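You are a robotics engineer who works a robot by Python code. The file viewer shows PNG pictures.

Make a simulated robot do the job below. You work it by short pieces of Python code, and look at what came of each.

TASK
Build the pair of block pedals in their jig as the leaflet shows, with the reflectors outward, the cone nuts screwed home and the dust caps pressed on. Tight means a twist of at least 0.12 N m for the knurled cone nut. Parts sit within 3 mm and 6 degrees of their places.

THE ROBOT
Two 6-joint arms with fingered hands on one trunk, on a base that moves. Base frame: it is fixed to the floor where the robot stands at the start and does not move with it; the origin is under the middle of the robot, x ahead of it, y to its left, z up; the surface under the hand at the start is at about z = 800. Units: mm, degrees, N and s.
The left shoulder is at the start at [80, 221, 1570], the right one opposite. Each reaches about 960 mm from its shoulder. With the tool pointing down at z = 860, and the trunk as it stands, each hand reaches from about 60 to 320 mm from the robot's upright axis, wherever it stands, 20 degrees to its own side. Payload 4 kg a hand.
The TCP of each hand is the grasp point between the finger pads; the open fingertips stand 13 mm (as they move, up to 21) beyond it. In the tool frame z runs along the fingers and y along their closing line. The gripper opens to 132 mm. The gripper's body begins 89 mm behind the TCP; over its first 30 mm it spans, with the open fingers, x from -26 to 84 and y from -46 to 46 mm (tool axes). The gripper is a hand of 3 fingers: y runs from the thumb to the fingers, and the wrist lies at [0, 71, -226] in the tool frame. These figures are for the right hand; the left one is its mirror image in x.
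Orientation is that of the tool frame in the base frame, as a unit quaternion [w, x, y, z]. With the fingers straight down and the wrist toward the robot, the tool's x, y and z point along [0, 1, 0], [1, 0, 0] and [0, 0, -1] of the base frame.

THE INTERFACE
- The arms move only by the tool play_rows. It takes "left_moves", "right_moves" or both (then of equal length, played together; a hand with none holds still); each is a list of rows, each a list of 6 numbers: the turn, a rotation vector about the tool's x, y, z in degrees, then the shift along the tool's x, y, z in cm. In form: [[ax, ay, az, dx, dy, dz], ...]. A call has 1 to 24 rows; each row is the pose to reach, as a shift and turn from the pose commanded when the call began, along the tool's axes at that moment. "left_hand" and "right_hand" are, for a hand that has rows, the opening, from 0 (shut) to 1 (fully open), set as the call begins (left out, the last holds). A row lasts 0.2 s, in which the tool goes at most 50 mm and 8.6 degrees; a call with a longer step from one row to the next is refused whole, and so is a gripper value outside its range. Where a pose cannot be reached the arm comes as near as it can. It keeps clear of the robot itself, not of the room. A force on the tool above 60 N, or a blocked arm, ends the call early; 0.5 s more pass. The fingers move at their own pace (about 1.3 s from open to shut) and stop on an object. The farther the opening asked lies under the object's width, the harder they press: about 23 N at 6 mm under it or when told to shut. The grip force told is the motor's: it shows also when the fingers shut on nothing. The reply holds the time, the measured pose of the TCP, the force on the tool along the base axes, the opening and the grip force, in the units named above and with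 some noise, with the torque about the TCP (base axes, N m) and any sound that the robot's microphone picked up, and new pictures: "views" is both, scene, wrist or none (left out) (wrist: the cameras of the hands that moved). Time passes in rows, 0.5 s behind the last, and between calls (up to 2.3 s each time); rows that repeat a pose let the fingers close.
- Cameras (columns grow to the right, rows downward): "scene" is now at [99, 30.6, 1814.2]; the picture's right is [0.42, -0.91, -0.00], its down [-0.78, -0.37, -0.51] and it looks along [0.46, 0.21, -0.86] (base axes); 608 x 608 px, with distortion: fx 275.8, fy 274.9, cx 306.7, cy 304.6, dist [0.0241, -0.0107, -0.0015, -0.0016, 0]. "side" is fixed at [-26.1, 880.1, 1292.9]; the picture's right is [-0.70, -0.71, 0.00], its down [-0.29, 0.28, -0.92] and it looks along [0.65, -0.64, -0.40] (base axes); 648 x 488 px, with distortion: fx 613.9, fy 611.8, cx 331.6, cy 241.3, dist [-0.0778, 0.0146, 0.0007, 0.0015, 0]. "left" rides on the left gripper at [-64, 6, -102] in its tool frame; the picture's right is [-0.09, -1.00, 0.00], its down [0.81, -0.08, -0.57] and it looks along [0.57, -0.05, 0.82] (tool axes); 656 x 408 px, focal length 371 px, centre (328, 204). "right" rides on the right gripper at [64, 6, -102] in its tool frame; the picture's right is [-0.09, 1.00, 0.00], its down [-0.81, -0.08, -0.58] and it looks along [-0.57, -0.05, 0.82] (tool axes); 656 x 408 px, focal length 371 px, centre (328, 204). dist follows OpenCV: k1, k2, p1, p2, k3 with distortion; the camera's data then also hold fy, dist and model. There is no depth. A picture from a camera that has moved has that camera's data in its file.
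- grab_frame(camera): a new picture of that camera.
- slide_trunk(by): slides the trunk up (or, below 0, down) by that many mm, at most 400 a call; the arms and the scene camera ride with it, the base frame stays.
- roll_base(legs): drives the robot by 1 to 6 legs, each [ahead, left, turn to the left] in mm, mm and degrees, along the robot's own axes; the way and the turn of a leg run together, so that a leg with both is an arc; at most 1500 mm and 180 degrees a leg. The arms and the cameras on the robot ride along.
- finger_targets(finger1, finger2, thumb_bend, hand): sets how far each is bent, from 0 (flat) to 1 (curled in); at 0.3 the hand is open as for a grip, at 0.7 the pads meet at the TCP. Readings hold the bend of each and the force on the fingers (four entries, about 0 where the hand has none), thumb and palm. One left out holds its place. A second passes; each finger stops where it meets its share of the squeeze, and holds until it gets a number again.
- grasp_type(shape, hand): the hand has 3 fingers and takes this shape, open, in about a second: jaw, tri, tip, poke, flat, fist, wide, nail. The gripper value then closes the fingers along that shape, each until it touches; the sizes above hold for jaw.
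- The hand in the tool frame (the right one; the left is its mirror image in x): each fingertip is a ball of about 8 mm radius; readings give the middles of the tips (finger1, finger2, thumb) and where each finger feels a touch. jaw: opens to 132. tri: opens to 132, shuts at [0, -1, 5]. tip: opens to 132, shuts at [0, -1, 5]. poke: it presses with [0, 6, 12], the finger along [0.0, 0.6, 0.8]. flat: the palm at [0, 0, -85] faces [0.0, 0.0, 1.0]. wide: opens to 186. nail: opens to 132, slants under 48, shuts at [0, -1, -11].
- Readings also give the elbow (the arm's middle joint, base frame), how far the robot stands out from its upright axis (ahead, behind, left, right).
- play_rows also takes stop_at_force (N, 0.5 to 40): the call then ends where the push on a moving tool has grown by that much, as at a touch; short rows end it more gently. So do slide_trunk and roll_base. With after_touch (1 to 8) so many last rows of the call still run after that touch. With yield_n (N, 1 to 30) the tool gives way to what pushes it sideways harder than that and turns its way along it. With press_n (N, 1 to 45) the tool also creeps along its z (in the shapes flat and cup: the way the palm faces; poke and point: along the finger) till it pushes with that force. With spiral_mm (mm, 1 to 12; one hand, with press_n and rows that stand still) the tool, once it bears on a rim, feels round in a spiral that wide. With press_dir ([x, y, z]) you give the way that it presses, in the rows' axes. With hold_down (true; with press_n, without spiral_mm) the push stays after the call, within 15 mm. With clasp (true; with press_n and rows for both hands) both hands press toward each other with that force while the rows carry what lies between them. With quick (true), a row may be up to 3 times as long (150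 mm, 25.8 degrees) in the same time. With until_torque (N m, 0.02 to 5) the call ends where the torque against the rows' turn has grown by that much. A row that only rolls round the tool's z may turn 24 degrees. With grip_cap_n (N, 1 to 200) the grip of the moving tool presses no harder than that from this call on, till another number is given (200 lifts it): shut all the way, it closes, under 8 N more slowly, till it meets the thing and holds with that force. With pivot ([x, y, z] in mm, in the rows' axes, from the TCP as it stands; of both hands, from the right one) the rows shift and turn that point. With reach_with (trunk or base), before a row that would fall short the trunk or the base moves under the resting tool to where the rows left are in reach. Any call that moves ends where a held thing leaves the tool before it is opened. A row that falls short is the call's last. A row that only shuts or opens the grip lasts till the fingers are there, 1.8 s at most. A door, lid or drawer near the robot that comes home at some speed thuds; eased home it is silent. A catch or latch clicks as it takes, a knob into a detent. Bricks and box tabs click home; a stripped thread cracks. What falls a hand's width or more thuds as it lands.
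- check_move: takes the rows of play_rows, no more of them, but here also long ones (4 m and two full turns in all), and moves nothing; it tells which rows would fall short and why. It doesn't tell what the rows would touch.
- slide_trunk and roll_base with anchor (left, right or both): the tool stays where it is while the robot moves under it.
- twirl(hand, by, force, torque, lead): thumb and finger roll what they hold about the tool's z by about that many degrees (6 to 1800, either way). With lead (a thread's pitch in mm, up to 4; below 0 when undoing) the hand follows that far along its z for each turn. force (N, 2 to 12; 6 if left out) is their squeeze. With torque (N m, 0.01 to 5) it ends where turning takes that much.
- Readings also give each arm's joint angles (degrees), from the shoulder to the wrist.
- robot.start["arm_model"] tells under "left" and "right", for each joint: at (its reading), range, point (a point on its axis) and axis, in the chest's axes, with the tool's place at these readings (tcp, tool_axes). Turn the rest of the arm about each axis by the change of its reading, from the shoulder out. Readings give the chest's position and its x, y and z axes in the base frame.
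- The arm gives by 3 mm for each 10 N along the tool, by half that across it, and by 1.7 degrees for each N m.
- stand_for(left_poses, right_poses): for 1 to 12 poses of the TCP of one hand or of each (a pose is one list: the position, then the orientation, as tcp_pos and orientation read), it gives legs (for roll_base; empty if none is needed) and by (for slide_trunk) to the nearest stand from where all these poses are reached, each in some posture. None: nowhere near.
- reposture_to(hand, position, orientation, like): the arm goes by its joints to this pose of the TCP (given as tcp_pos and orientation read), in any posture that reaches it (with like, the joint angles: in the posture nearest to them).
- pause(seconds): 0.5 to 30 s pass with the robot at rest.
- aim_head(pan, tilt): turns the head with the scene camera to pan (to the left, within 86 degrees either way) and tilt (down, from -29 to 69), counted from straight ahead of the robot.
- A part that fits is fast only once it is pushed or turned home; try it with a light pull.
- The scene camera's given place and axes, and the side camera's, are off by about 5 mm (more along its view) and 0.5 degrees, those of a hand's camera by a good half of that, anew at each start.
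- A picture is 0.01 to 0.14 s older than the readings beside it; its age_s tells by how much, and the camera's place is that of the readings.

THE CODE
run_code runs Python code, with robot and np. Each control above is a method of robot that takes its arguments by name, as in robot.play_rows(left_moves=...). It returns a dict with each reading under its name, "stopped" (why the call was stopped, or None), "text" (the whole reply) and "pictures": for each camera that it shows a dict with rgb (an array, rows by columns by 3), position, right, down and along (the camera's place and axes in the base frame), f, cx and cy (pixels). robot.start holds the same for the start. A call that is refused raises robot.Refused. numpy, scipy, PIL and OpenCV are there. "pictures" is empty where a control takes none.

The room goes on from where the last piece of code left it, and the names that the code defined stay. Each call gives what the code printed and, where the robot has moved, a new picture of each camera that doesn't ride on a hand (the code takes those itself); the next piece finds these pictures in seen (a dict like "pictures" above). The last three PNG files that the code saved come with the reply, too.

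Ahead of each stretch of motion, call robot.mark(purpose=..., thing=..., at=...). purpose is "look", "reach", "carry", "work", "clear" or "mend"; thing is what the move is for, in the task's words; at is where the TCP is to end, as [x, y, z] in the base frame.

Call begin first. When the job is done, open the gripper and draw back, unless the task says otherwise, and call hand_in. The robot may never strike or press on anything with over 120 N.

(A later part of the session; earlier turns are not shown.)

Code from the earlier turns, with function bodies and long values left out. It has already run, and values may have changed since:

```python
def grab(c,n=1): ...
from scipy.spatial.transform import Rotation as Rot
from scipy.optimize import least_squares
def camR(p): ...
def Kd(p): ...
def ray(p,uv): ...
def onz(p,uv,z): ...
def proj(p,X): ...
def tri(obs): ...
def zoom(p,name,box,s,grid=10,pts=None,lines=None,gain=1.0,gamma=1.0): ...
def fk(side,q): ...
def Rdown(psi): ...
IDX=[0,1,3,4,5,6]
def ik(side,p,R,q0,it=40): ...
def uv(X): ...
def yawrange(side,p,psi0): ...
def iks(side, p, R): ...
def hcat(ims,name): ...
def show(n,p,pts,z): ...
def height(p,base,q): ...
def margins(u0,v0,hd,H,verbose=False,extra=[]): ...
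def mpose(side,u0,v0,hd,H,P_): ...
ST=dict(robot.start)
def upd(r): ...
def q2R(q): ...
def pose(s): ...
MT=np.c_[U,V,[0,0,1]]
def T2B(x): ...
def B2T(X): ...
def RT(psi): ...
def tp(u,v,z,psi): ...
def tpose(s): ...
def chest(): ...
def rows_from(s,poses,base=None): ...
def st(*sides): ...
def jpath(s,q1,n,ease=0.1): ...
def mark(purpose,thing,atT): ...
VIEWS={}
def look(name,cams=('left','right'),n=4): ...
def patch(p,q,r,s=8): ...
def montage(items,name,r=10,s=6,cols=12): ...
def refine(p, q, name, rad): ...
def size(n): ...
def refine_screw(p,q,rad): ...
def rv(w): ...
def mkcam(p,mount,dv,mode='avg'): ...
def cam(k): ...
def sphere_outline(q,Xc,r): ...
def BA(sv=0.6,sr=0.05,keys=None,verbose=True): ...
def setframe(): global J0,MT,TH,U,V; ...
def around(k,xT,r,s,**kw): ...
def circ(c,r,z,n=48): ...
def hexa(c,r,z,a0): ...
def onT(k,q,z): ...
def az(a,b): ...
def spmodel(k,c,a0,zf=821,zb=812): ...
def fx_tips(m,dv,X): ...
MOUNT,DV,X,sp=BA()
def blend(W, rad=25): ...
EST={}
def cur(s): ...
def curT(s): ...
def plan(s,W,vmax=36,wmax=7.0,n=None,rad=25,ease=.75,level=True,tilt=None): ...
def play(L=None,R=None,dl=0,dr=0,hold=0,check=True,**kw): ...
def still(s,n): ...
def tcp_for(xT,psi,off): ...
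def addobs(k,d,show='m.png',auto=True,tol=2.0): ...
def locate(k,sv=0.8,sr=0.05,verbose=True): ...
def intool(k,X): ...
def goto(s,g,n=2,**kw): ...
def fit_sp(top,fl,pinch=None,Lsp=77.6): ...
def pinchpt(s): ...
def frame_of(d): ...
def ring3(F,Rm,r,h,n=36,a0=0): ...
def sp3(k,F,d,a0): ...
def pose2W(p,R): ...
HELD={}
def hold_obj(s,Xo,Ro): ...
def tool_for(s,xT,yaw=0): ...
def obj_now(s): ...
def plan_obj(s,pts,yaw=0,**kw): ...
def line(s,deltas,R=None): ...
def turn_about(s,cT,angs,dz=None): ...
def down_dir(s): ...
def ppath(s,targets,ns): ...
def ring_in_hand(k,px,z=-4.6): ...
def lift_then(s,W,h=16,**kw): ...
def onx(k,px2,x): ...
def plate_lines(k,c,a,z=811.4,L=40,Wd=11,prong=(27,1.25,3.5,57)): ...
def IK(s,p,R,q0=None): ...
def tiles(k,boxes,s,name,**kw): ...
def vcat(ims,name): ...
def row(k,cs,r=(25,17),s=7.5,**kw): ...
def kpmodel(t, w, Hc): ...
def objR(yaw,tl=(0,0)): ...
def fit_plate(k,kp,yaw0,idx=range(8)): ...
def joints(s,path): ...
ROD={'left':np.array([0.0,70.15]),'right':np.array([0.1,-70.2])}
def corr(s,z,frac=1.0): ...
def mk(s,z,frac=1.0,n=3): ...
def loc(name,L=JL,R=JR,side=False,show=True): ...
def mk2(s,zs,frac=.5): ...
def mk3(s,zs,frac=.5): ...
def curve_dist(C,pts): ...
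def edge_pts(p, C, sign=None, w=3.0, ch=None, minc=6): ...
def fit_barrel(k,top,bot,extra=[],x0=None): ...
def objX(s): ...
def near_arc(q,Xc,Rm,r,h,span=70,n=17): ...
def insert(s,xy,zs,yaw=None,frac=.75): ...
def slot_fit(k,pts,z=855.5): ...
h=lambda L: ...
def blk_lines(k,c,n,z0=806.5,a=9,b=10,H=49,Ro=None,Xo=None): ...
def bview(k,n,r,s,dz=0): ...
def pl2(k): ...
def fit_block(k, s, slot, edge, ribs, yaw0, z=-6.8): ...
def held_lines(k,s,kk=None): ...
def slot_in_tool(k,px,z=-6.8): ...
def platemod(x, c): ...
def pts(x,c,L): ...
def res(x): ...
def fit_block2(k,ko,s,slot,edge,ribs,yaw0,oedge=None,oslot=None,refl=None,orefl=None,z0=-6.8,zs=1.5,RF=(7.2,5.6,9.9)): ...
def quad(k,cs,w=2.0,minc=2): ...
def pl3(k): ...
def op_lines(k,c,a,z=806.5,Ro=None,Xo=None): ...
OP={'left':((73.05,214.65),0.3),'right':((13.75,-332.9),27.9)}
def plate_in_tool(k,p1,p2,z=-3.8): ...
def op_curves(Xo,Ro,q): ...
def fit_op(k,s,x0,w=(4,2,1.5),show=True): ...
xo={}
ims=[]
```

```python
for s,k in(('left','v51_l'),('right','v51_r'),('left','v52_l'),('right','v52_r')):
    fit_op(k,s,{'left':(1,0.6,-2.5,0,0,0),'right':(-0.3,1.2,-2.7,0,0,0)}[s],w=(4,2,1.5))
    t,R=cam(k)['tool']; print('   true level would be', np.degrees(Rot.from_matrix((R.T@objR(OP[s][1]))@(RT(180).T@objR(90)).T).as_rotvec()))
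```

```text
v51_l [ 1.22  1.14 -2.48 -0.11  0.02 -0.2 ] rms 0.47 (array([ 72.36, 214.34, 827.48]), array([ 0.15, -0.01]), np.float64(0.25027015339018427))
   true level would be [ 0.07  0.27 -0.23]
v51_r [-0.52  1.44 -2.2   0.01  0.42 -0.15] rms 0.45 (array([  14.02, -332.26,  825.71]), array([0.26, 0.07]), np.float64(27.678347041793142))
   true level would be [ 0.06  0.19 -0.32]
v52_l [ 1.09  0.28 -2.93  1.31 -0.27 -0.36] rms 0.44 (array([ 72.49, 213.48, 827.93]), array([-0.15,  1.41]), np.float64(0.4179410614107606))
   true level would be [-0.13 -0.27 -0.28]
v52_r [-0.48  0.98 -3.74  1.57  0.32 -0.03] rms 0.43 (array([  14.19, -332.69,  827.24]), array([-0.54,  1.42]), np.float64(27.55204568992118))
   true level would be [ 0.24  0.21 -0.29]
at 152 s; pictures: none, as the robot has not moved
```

```python
for s,k in(('left','v53_l'),('right','v53_r')): xo[s],_=fit_op(k,s,xo[s],w=(1.5,))
EST.clear(); cl,cr=curT('left'),curT('right')
(gL,tL),(gR,tR)=[pose2W(*tool_for(s,(*ROD[s],933),90)) for s in('left','right')]
PL=plan('left',[(68,205,880,103),(35,150,932,138),gL],n=16,rad=30,tilt=tL)
PR=plan('right',[(cr[0],cr[1]+8,875,123),(6,-170,932,160),gR],n=16,rad=35,tilt=tR)
for P in(PL,PR): print(np.round([[*B2T(p),np.degrees(np.arctan2((MT.T@R)[1,1],(MT.T@R)[0,1]))] for p,R in P]).tolist())
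print(joints('left',PL)[:,4].min(),joints('right',PR)[:,4].min())
mark('carry','outer plates',gL)
play(PL,PR)
st()
look('v54',['left','right','side'])
vcat([zoom(VIEWS[k],None,(0,0,656,408),2,grid=0) for k in('v54_l','v54_r')],'a.png')
```

```text
v53_l [ 1.06  0.51 -2.7   1.86  0.83 -0.78] rms 0.46 (array([ 72.52, 213.71, 827.7 ]), array([0.94, 1.97]), np.float64(0.8153316957128024))
v53_r [-0.51  0.93 -3.61  2.23  0.42 -0.06] rms 0.45 (array([  14.24, -332.72,  827.12]), array([-0.76,  2.04]), np.float64(27.579010953257804))
[[73.0, 212.0, 830.0, 91.0], [72.0, 210.0, 844.0, 94.0], [69.0, 206.0, 865.0, 100.0], [64.0, 198.0, 883.0, 107.0], [58.0, 188.0, 896.0, 114.0], [51.0, 177.0, 906.0, 121.0], [45.0, 166.0, 917.0, 128.0], [38.0, 154.0, 924.0, 135.0], [32.0, 142.0, 929.0, 142.0], [26.0, 129.0, 931.0, 149.0], [20.0, 116.0, 931.0, 156.0], [14.0, 103.0, 931.0, 163.0], [8.0, 89.0, 931.0, 170.0], [4.0, 79.0, 930.0, 175.0], [1.0, 73.0, 930.0, 178.0], [0.0, 71.0, 930.0, 179.0]]
[[14.0, -333.0, 827.0, 118.0], [14.0, -332.0, 838.0, 119.0], [14.0, -328.0, 855.0, 121.0], [14.0, -315.0, 875.0, 125.0], [12.0, -293.0, 887.0, 131.0], [11.0, -270.0, 895.0, 136.0], [10.0, -247.0, 904.0, 142.0], [9.0, -224.0, 912.0, 147.0], [8.0, -201.0, 921.0, 153.0], [6.0, -177.0, 927.0, 158.0], [5.0, -151.0, 931.0, 164.0], [4.0, -124.0, 931.0, 169.0], [2.0, -101.0, 930.0, 174.0], [2.0, -84.0, 930.0, 177.0], [1.0, -74.0, 929.0, 179.0], [1.0, -71.0, 929.0, 180.0]]
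-101.39862058703484 -90.6280610095675
left T [ -0.09  69.83 930.6 ] psi 179.0 tilt [-1.84  1.03] F [-0.87  0.7  -1.  ] Tq [ 0.   -0.03  0.02] gap 20.0 gf 6.7 
   tips [[-12.0, 16.5, -10.9], [12.4, 16.8, -10.9], [0.6, -18.2, -13.4]] ff [2.6, 2.8, 0.0, 0.0, 4.7, 0.0] q [ 12. -10. 113.  10. -66. 163.]
right T [ -0.69 -71.31 930.9 ] psi 180.3 tilt [-2.13  0.63] F [ 0.71 -0.05 -0.9 ] Tq [-0.01  0.01  0.  ] gap 19.9 gf 4.8 
   tips [[11.6, 16.6, -12.5], [-11.5, 17.3, -10.5], [-0.4, -17.9, -11.7]] ff [1.7, 1.4, 0.0, 0.1, 2.6, 0.0] q [ -50.   15.   85.  -30.  -76. -126.]
t 156.0 stopped None
at 156 s; pictures: scene, side, a.png
```

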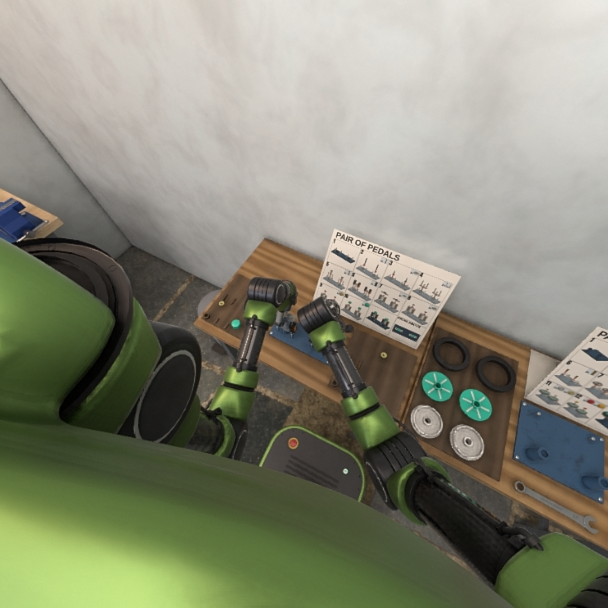

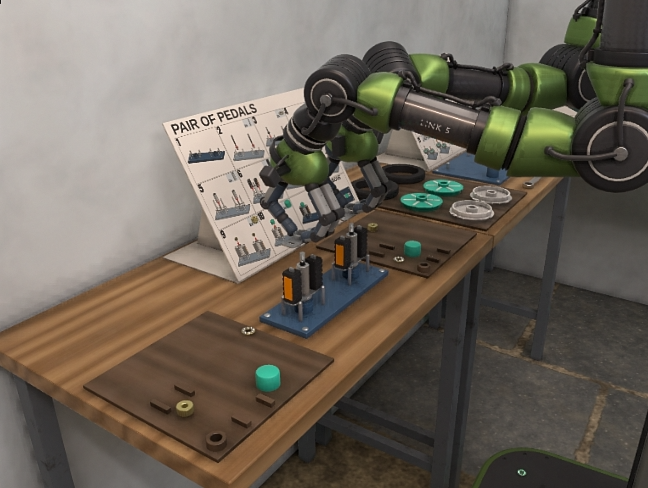

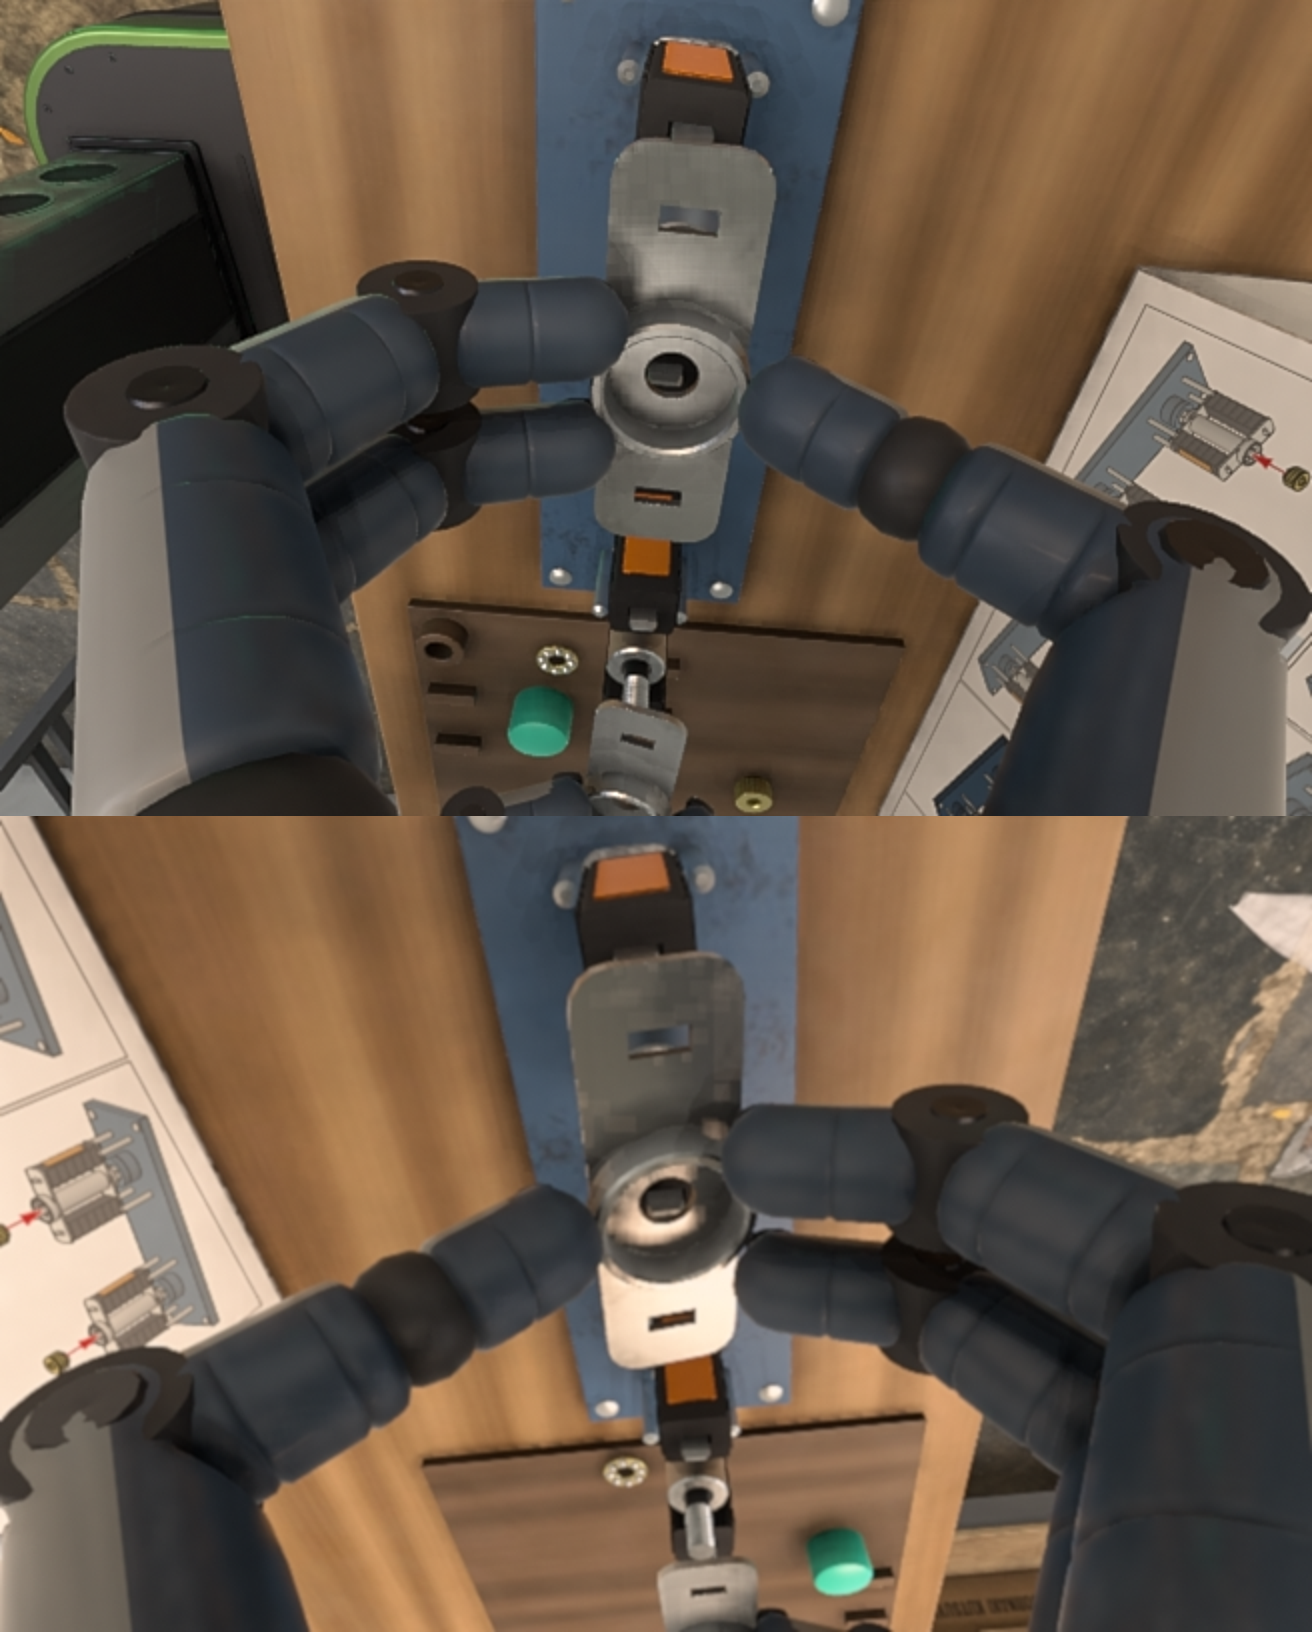

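```python
it=addobs('v54_l',{'pLln':(628,70),'pLlf':(758,83),'pRrn':(599,609),'sRn':(560,576),'sRf':(721,590),'ringR2':(557,660),'nutR':(753,802)}); locate('v54_l')
it+=addobs('v54_r',{'pRrf':(564,893-816),'pRrn':(704,878-816),'sLf':(606,1408-816),'sLn':(771,1392-816),'pLlf':(651,1437-816),'ringL1':(625,1472-816)}); locate('v54_r')
montage(it,'m.png',r=14,s=3.5,cols=13)
ims=[]
for s,k,x0 in(('left','v54_l',xo['left']),('right','v54_r',(-0.5,0.5,-3.6,9,0,0))):
    x,im=fit_op(k,s,x0,w=(6,4,3)); xo[s],im=fit_op(k,s,x,w=(3,2,1.5)); ims.append(im)
hcat(ims,'a.png')
hcat([zoom(VIEWS['v54_r'],None,(315,310,390,408),8,gamma=.7,lines=op_lines('v54_r',None,None,Ro=objX('left')[1],Xo=objX('left')[0])),zoom(VIEWS['v54_l'],None,(280,305,355,408),8,gamma=.7,lines=op_lines('v54_l',None,None,Ro=objX('right')[1],Xo=objX('right')[0]))],'b.png')
```

```text
v54_l tool [ -0.59  70.41 930.16] | reading-vision [ 0.5  -0.58  0.44] camdata-vision [0.48 0.96 0.04] rot [0.   0.   0.23] 
   res {'pLln': (-0.0, -0.2), 'pLlf': (-1.1, 0.1), 'pRrn': (0.9, 0.5), 'sRn': (0.1, -0.2), 'sRf': (-0.0, -0.2), 'ringR2': (0.1, 0.1), 'nutR': (0.3, -0.1)}
v54_r tool [ -0.31 -71.73 929.22] | reading-vision [-0.38  0.42  1.68] camdata-vision [-0.33 -1.53  0.76] rot [ 0.   -0.01 -0.  ] 
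   res {'pRrf': (1.7, 0.1), 'pRrn': (-1.6, -0.1), 'sLf': (-0.4, -0.0), 'sLn': (-0.1, 0.1), 'pLlf': (0.4, -0.1), 'ringL1': (0.0, -0.0)}
v54_l [ 1.19  0.05 -2.18  2.79  1.4  -0.65] rms 0.7 (array([ -0.59,  69.18, 932.33]), array([-0.91,  0.45]), np.float64(89.69537476450891))
v54_l [ 1.09  0.06 -2.41  3.    1.34 -0.66] rms 0.36 (array([ -0.6 ,  69.28, 932.55]), array([-1.12,  0.38]), np.float64(89.70558001509323))
v54_r [-1.05 -0.19 -2.06 10.64 -0.42  2.85] rms 0.97 (array([ -0.04, -70.69, 931.28]), array([-8.33, -0.66]), np.float64(87.39048719896722))
v54_r [-1.05 -0.11 -2.2  10.58 -0.63  2.73] rms 0.57 (array([ -0.11, -70.7 , 931.43]), array([-8.28, -0.88]), np.float64(87.52881169854493))
at 156 s; pictures: m.png, a.png, b.png
```

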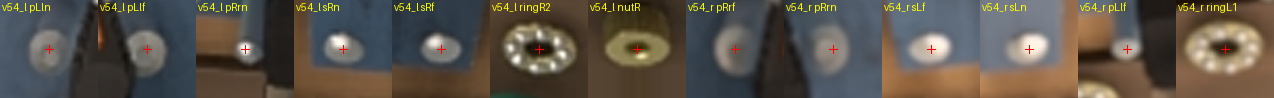

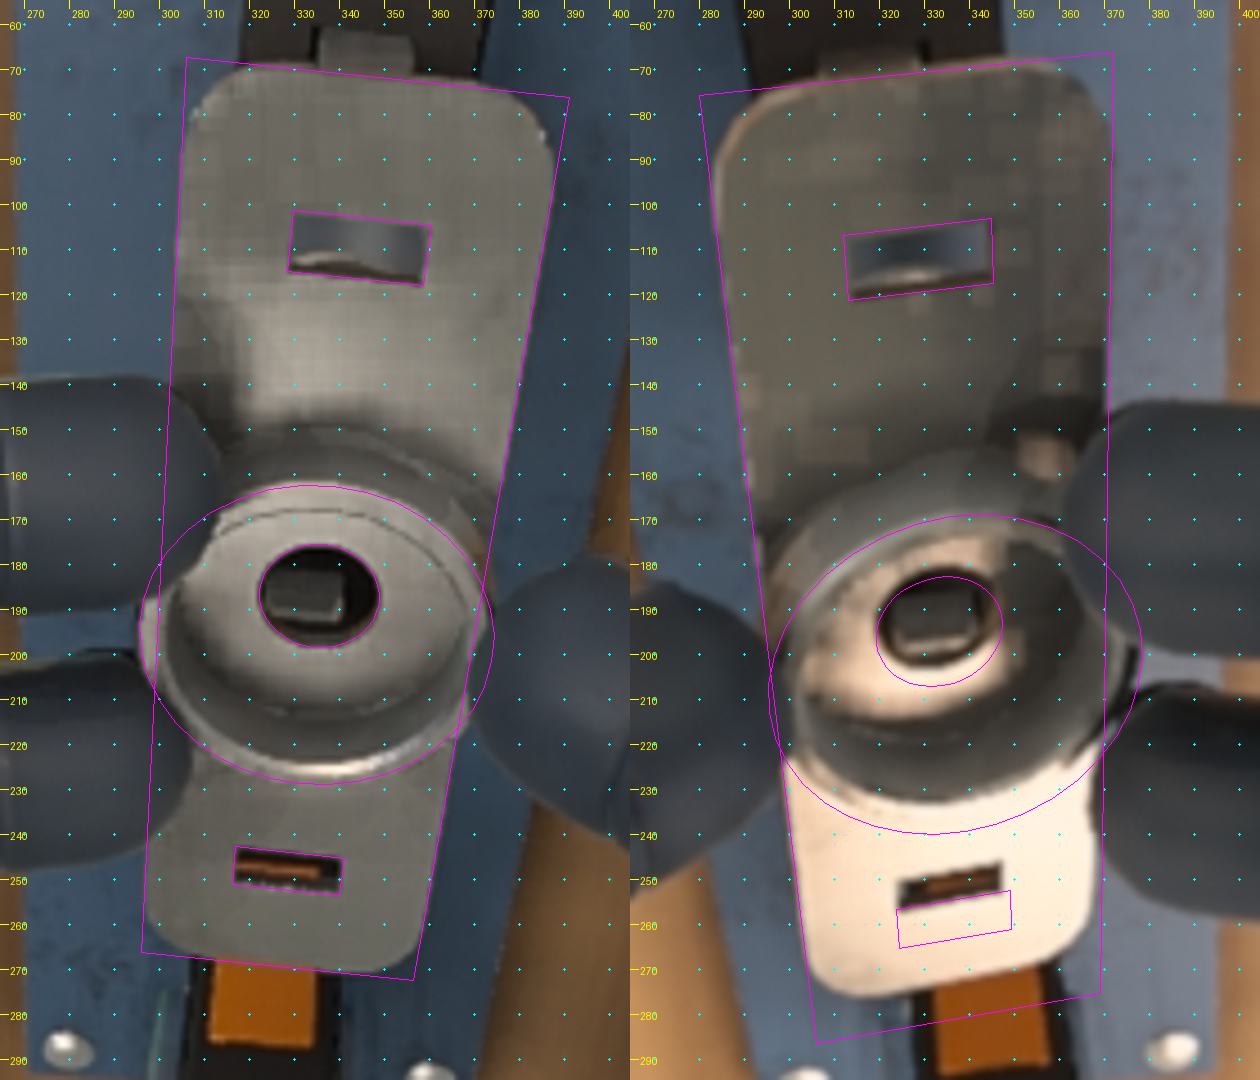

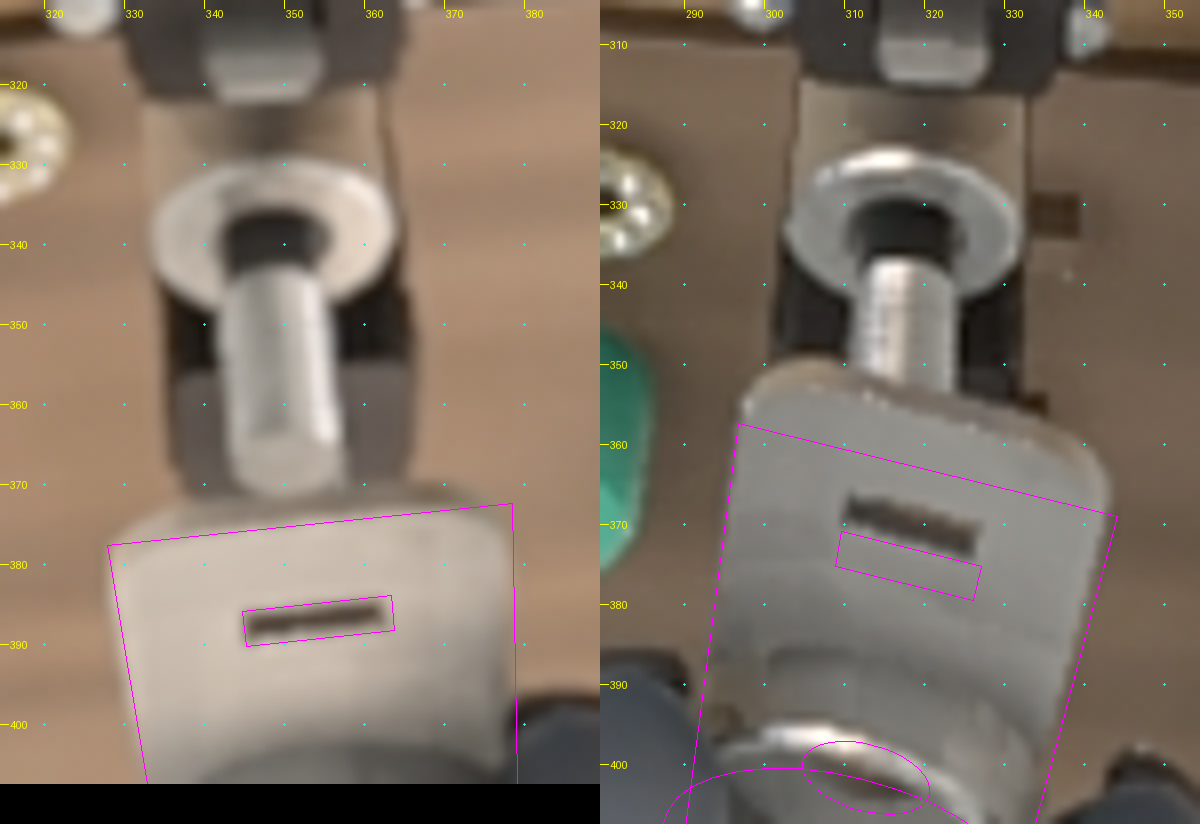

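```python
def fit_op_pts(k,s,near,far,x0,ko=None,oslot=None):
    q=cam(k); t,R=q['tool']; R0=RT(180).T@objR(90)
    def mod(x): return t+R@x[:3],R@rv(np.radians(x[3:]))@R0
    def res(x):
        Xo,Ro=mod(x); sg=np.sign((Ro.T@(q['position']-Xo))[0]); e=[]
        cs=lambda x_:Xo+np.array([(x_+a*2.05,b*4.55,1.5) for a in(1,-1) for b in(1,-1)])@Ro.T
        for P_,obs,qq in((cs(sg*27),near,q),(cs(-sg*27),far,q))+(((cs(-sg*27),oslot,cam(ko)),) if ko else ()):
            S=proj(qq,P_); o=np.array(obs,float); S=S[np.argsort(S[:,0]+0*S[:,1])]; o=o[np.argsort(o[:,0])]
            for i in(0,2): e+=list(S[i:i+2].mean(0)-o[i:i+2].mean(0))
        return np.array(e)
    r_=least_squares(res,x0); print(np.round(r_.x,2),np.round(r_.fun,1)); return r_.x
x=fit_op_pts('v54_r','right',[(312,106.7),(345,103),(345.5,117.5),(313,121.2)],[(324,250.2),(347,245.8),(347.5,252.5),(324.5,257)],xo['right'],'v54_l',[(310.3,366.3),(327,370.3),(326.3,374.3),(310,370)])
xo['right'],im=fit_op('v54_r','right',x,w=(2,1.5))
look('v55',['right']); DV['v55_r']=DV['v54_r']
x,im2=fit_op('v55_r','right',xo['right'],w=(3,2,1.5))
hcat([im,im2],'a.png')
print(onT('v54_r',np.array([350.3,367.6]),908.3))
```

```text
[-0.34 -0.19 -1.24 11.26  4.13  2.57] [-0.1  0.3  0.2 -0.4 -0.8  0.   0.8  0.  -0.2 -0.1  0.3  0. ]
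v54_r [-0.57 -0.25 -1.03 11.94  3.42  2.75] rms 0.43 (array([ -0.02, -71.17, 930.25]), array([-9.53,  3.17]), np.float64(87.2540436460287))
v55_r [-0.55 -0.25 -1.05 12.1   3.41  2.74] rms 0.43 (array([ -0.02, -71.19, 930.26]), array([-9.69,  3.16]), np.float64(87.26129354171121))
[  0.52  68.83 908.3 ]
at 156 s; pictures: a.png
```

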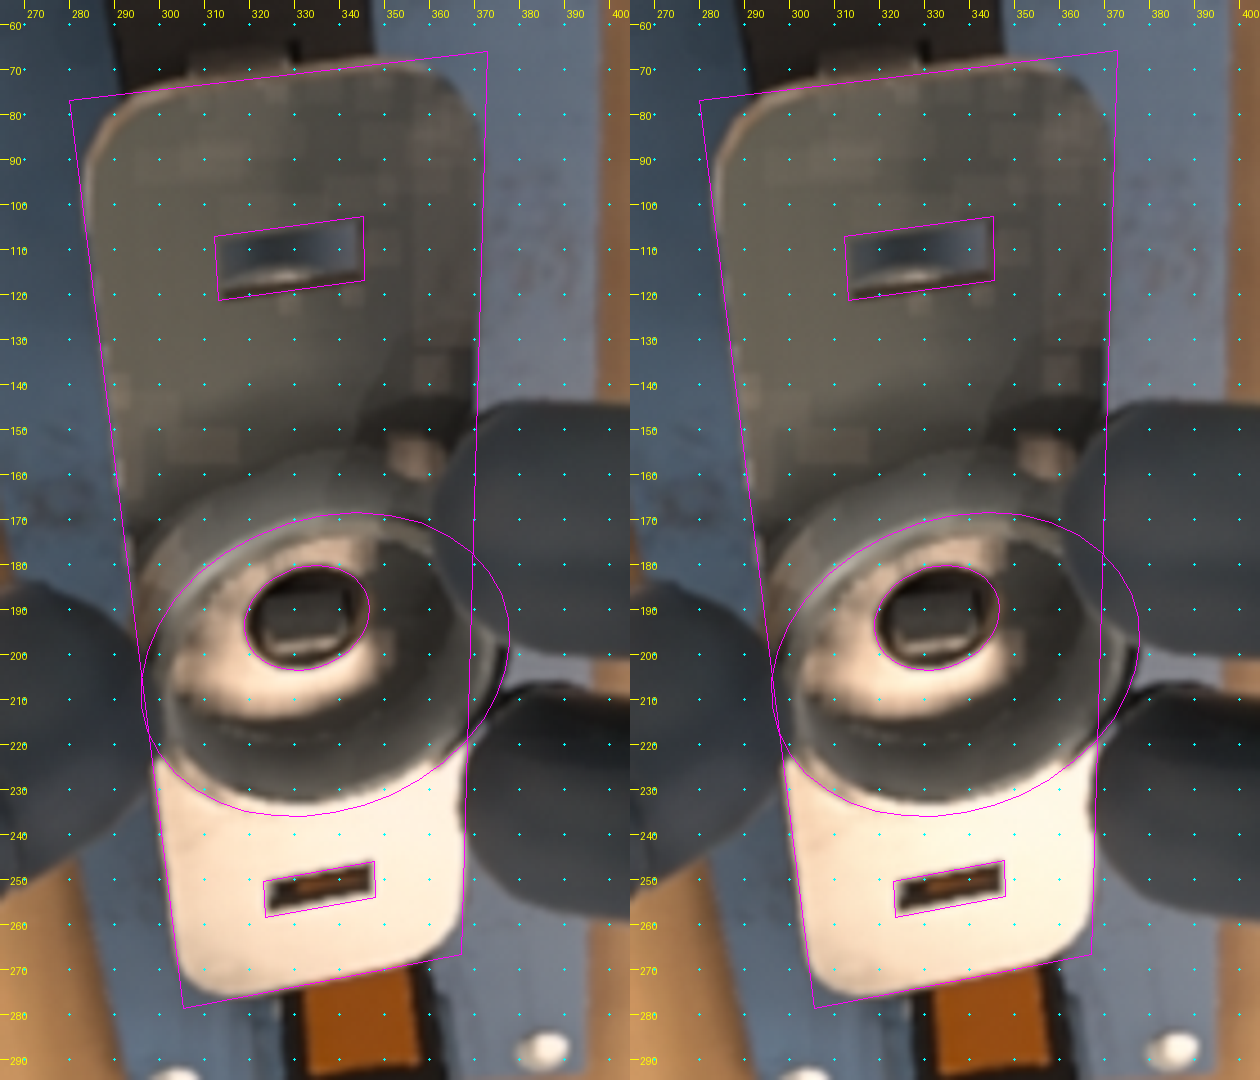

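```python
print(ST['right_touch'],ST['left_touch'])
print('v49 L',onT('v49_l',np.array([355/3+230-.5,450/3-.5]),908.3),'v49 R',onT('v49_r',np.array([(957-600)/3+230-.5,917/3-.5]),908.3))
def rodl(k,xy): return [proj(cam(k),circ(xy,4,z)) for z in(908.3,894.5)]
ims=[]
for k in('v49_side','v50_side','v54_side'):
    ims.append(hcat([around(k,(*ROD[s],900),13,16,grid=0,gamma=.8,lines=rodl(k,ROD[s])) for s in('left','right')],'t.png'))
vcat(ims,'a.png')
hcat([around('v54_r',(*ROD['left'],900),22,14,gamma=.8,lines=rodl('v54_r',ROD['left'])),around('v54_l',(*ROD['right'],900),22,14,gamma=.8,lines=rodl('v54_l',ROD['right']))],'b.png')
for s in('left','right'):
    p,R=tool_for(s,(*ROD[s],911),90); print(pose2W(p,R),np.round(IK(s,p,R)[0][IDX]))
```

```text
[[7.4, 11.6, -4.4], [-7.1, 13.2, -3.1], [-0.7, -11.4, -11.3]] [[-7.6, 11.5, -6.9], [7.3, 12.2, -6.2], [0.2, -12.6, -11.3]]
v49 L [  0.37  69.2  908.3 ] v49 R [  0.28 -71.89 908.3 ]
(array([ -0.05,  71.29, 908.62, 179.37]), array([ 1.35,  3.  , -0.03])) [ 12.  -9. 109.   9. -64. 163.]
(array([ -0.34, -70.71, 910.  , 183.15]), array([ 3.08, 12.19, -0.39])) [ -46.   17.   79.  -18.  -74. -131.]
at 156 s; pictures: t.png, a.png, b.png
```

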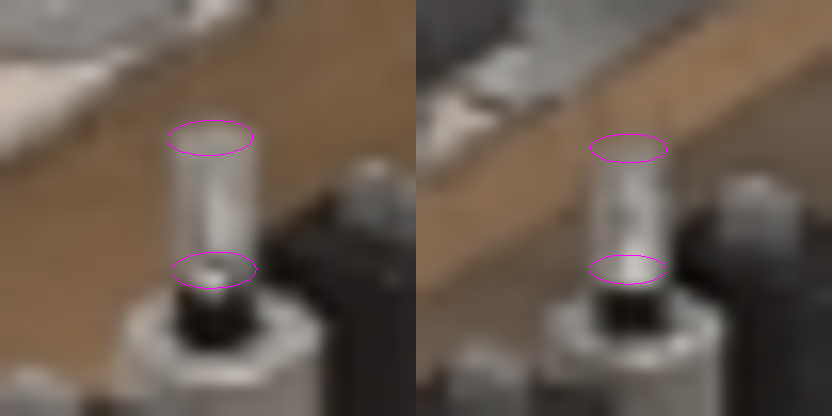

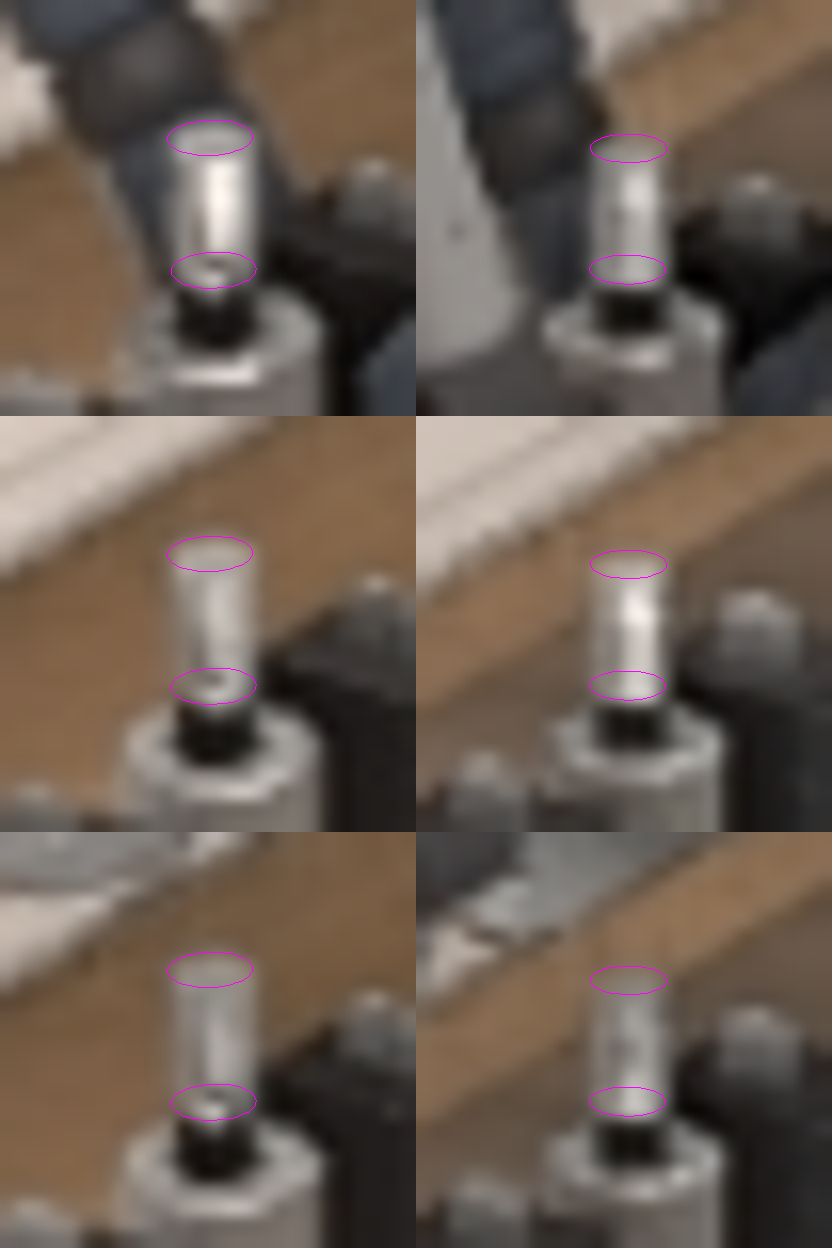

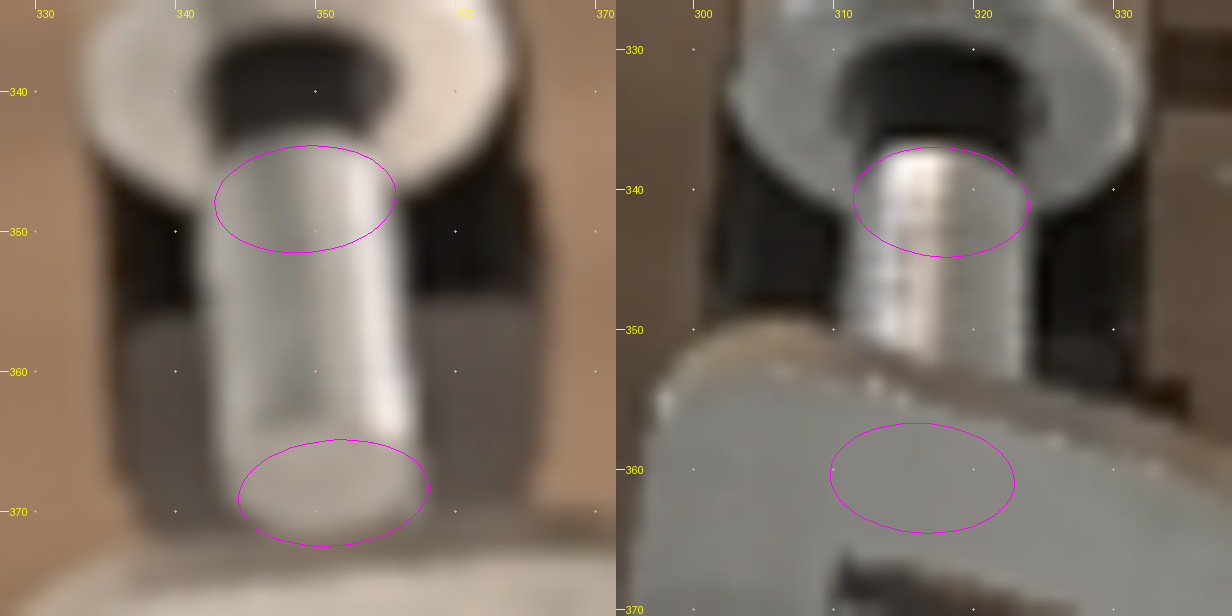

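```python
RODN={'left':(0.4,69.2),'right':(0.2,-71.2)}
xo['right'],_=fit_op('v54_r','right',xo['right'],w=(1.5,))
P={s:ppath(s,[tool_for(s,(*RODN[s],911.5),90)],[4]) for s in RODN}
mark('carry','outer plates',(0,70,885))
play(P['left'],P['right'])
st()
JL3=['pLln','pLlf','sLn','sLf','sRn','sRf','pRrn','ringR2']; JR3=['pRrf','pRrn','sRn','sRf','sLf','sLn','pLlf','ringL1']
loc('v56',JL3,JR3,side=True)
ims=[]
for s,k in(('left','v56_l'),('right','v56_r')):
    xo[s],im=fit_op(k,s,xo[s],w=(3,2,1.5)); ims.append(zoom(VIEWS[k],None,(265,25,405,295),4.5,lines=op_lines(k,None,None,Ro=objX(s)[1],Xo=objX(s)[0])+rodl(k,RODN[s])[:1]))
hcat(ims,'a.png')
```

```text
v54_r [-0.56 -0.25 -1.04 12.09  3.42  2.75] rms 0.43 (array([ -0.01, -71.18, 930.26]), array([-9.68,  3.17]), np.float64(87.24679768138513))
left T [  0.11  69.79 908.4 ] psi 179.3 tilt [-2.77  1.46] F [ 0.18  0.37 -0.6 ] Tq [-0.   -0.02  0.01] gap 20.0 gf 6.8 
   tips [[-12.0, 16.5, -10.9], [12.4, 16.8, -10.9], [0.6, -18.2, -13.4]] ff [2.6, 2.8, 0.0, 0.0, 4.7, 0.0] q [ 11.  -9. 109.   9. -64. 163.]
right T [  0.24 -71.31 911.7 ] psi 183.1 tilt [-11.94   3.19] F [ 0.54 -0.32 -0.3 ] Tq [ 0.01 -0.06  0.02] gap 19.8 gf 4.6 
   tips [[11.6, 16.6, -12.5], [-11.5, 17.3, -10.5], [-0.4, -17.9, -11.7]] ff [1.5, 1.8, 0.0, 0.0, 2.7, 0.1] q [ -46.   17.   80.  -18.  -75. -131.]
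t 157.3 stopped None
v56_l tool [  0.37  70.19 908.64] | reading-vision [-0.27 -0.41 -0.24] camdata-vision [-0.04  0.78  0.  ] rot [-0.02 -0.    0.02] 
   res {'pLln': (0.5, 0.1), 'pLlf': (-1.9, -0.4), 'sLf': (0.1, 0.1), 'sRn': (-0.0, -0.1), 'sRf': (-0.2, -0.1), 'pRrn': (0.6, 0.5), 'ringR2': (0.0, 0.1)}
v56_r tool [ -0.07 -71.24 909.69] | reading-vision [ 0.31 -0.06  2.01] camdata-vision [1.05 0.07 1.1 ] rot [ 0.01 -0.   -0.  ] 
   res {'pRrf': (3.7, 0.4), 'pRrn': (-1.6, -0.5), 'sLf': (-0.7, -0.5), 'sLn': (0.0, 0.4), 'pLlf': (1.0, -0.3), 'ringL1': (-0.2, 0.5)}
v56_l [ 0.97  0.06 -2.46  3.24  1.24 -0.68] rms 0.37 (array([  0.42,  69.17, 911.08]), array([-0.45, -0.11]), np.float64(90.06014881600318))
v56_r [-0.51 -0.25 -0.91 12.38  3.27  2.87] rms 0.43 (array([  0.34, -70.78, 910.56]), array([-0.42, -0.17]), np.float64(89.73957451707092))
at 157 s; pictures: scene, side, m.png, a.png
```

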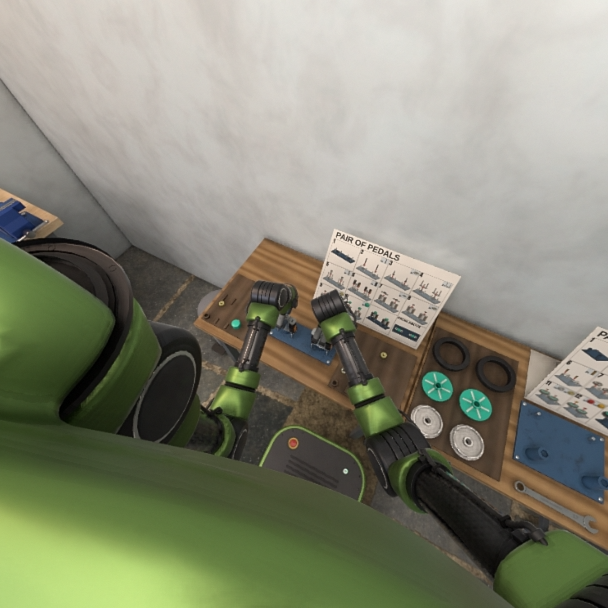

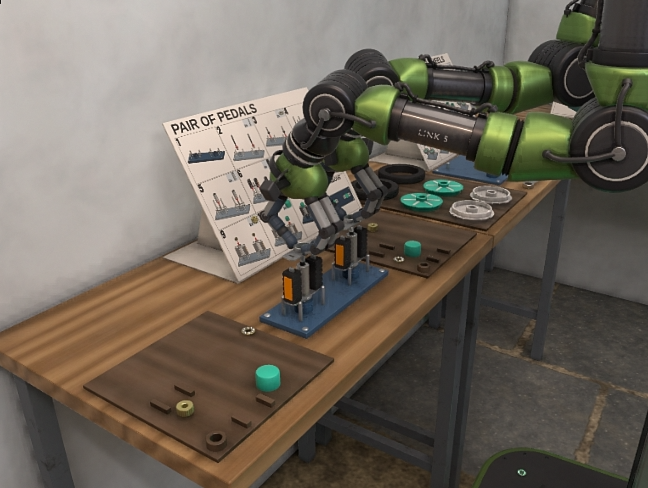

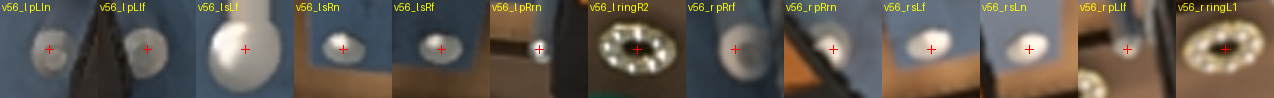

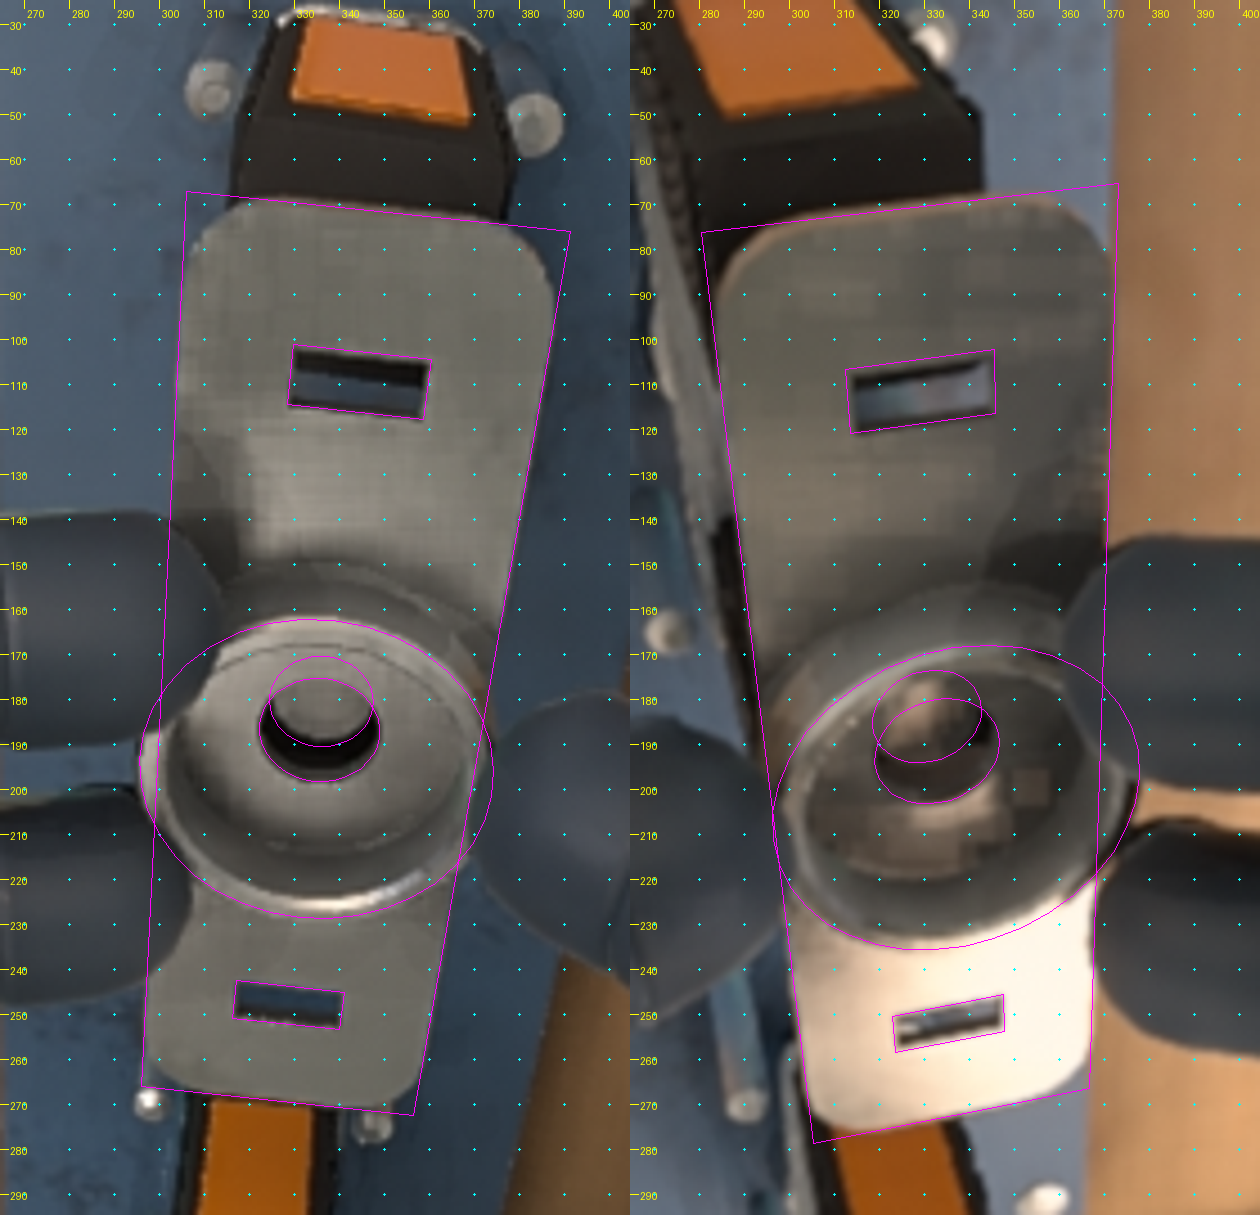

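```python
PG={}
for s,k,n_,f_ in(('left','v54_l',(345.8,65),(332.5,191.3)),('right','v54_r',(317.7,68),(332,198.3))):
    a=onT(k,np.array(n_),888.5); b=onT(k,np.array(f_),894.3); d=(a-b)*(1 if s=='left' else -1)
    PG[s]=np.degrees(np.arctan2(d[1],d[0])); print(s,a,b,(a+b)/2,PG[s])
print(onT('v54_r',np.array([347.3,320.8]),894.3),onT('v54_l',np.array([321,313.6]),894.3))
hcat([zoom(VIEWS['v56_l'],None,(310,160,360,210),12,gamma=.8,lines=rodl('v56_l',RODN['left'])[:1]),zoom(VIEWS['v56_r'],None,(308,162,358,212),12,gamma=.6,lines=rodl('v56_r',RODN['right'])[:1])],'a.png')
```

```text
left [ -0.08  98.2  888.5 ] [ -0.34  42.61 894.3 ] [ -0.21  70.41 891.4 ] 89.73458951744763
right [  0.83 -97.72 888.5 ] [  0.69 -42.86 894.3 ] [  0.76 -70.29 891.4 ] 90.15284502114562
[ -0.48  43.84 894.3 ] [  0.34 -43.94 894.3 ]
at 157 s; pictures: a.png
```

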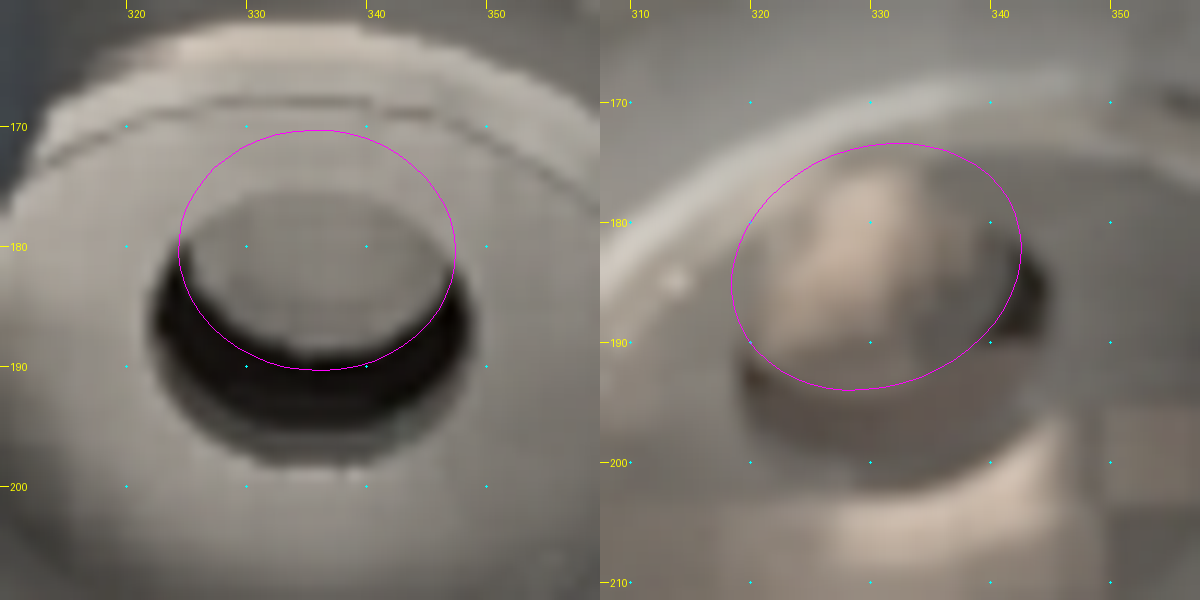

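```python
zs=[909.7,908.5,907.3,906,904,901,897.5]
PL=insert('left',(0.3,69.8),zs,89.8,.6); PR=insert('right',(0.25,-71.0),zs,90.1,.6)
play(PL,PR,stop_at_force=2)
st()
loc('v57',JL3,JR3,side=True,show=False)
ims=[]
for s,k in(('left','v57_l'),('right','v57_r')):
    xo[s],im=fit_op(k,s,xo[s],w=(3,2,1.5)); ims.append(zoom(VIEWS[k],None,(265,25,405,295),4.5,lines=op_lines(k,None,None,Ro=objX(s)[1],Xo=objX(s)[0])))
hcat(ims,'a.png')
zoom(VIEWS['v57_side'],'c.png',(270,205,390,315),9,grid=0,gamma=.7)
```

```text
left T [  0.7   71.09 896.3 ] psi 179.3 tilt [-3.45  1.21] F [0.4  0.42 0.7 ] Tq [ 0.    0.   -0.01] gap 20.0 gf 7.1 
   tips [[-12.0, 16.5, -10.9], [12.4, 16.8, -10.9], [0.6, -18.2, -13.4]] ff [2.5, 2.8, 0.1, 0.2, 4.6, 0.1] q [ 12.  -9. 107.   9. -62. 163.]
right T [  1.08 -71.18 898.3 ] psi 183.5 tilt [-12.38   2.78] F [-0.28  0.57  0.1 ] Tq [-0.   -0.01  0.03] gap 18.5 gf 4.5 
   tips [[12.0, 17.5, -10.7], [-11.6, 18.7, -10.4], [-0.6, -17.3, -13.5]] ff [2.3, 2.3, 0.0, 0.0, 4.0, 0.1] q [ -46.   17.   77.  -18.  -73. -131.]
t 159.3 stopped None
v57_l tool [  0.49  71.27 895.35] | reading-vision [ 0.21 -0.18  0.95] camdata-vision [ 0.91  0.57 -0.05] rot [-0.    0.01  0.01] 
   res {'pLln': (1.5, 1.2), 'pLlf': (-1.8, -0.2), 'sLf': (0.0, -0.6), 'sRn': (-0.1, -0.2), 'sRf': (-0.4, -0.2), 'pRrn': (0.5, 0.3), 'ringR2': (-0.1, 0.1)}
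v57_r tool [ -0.23 -71.12 896.63] | reading-vision [ 1.31 -0.07  1.67] camdata-vision [ 0.74 -0.97  1.8 ] rot [ 0.01  0.   -0.  ] 
   res {'pRrf': (4.0, 0.3), 'pRrn': (-1.8, -0.4), 'sLf': (-0.7, -0.6), 'sLn': (0.1, 0.5), 'pLlf': (0.7, -0.5), 'ringL1': (-0.1, 0.8)}
v57_l [ 1.01  0.05 -2.44  3.31  1.36 -0.66] rms 0.4 (array([  0.57,  70.21, 897.77]), array([0.11, 0.22]), np.float64(90.08739595325567))
v57_r [-0.83 -0.03 -0.77 14.59  1.34  2.47] rms 0.53 (array([ -0.08, -70.32, 897.43]), array([-2.1 , -1.85]), np.float64(90.35839723770484))
at 159 s; pictures: scene, side, a.png, c.png
```

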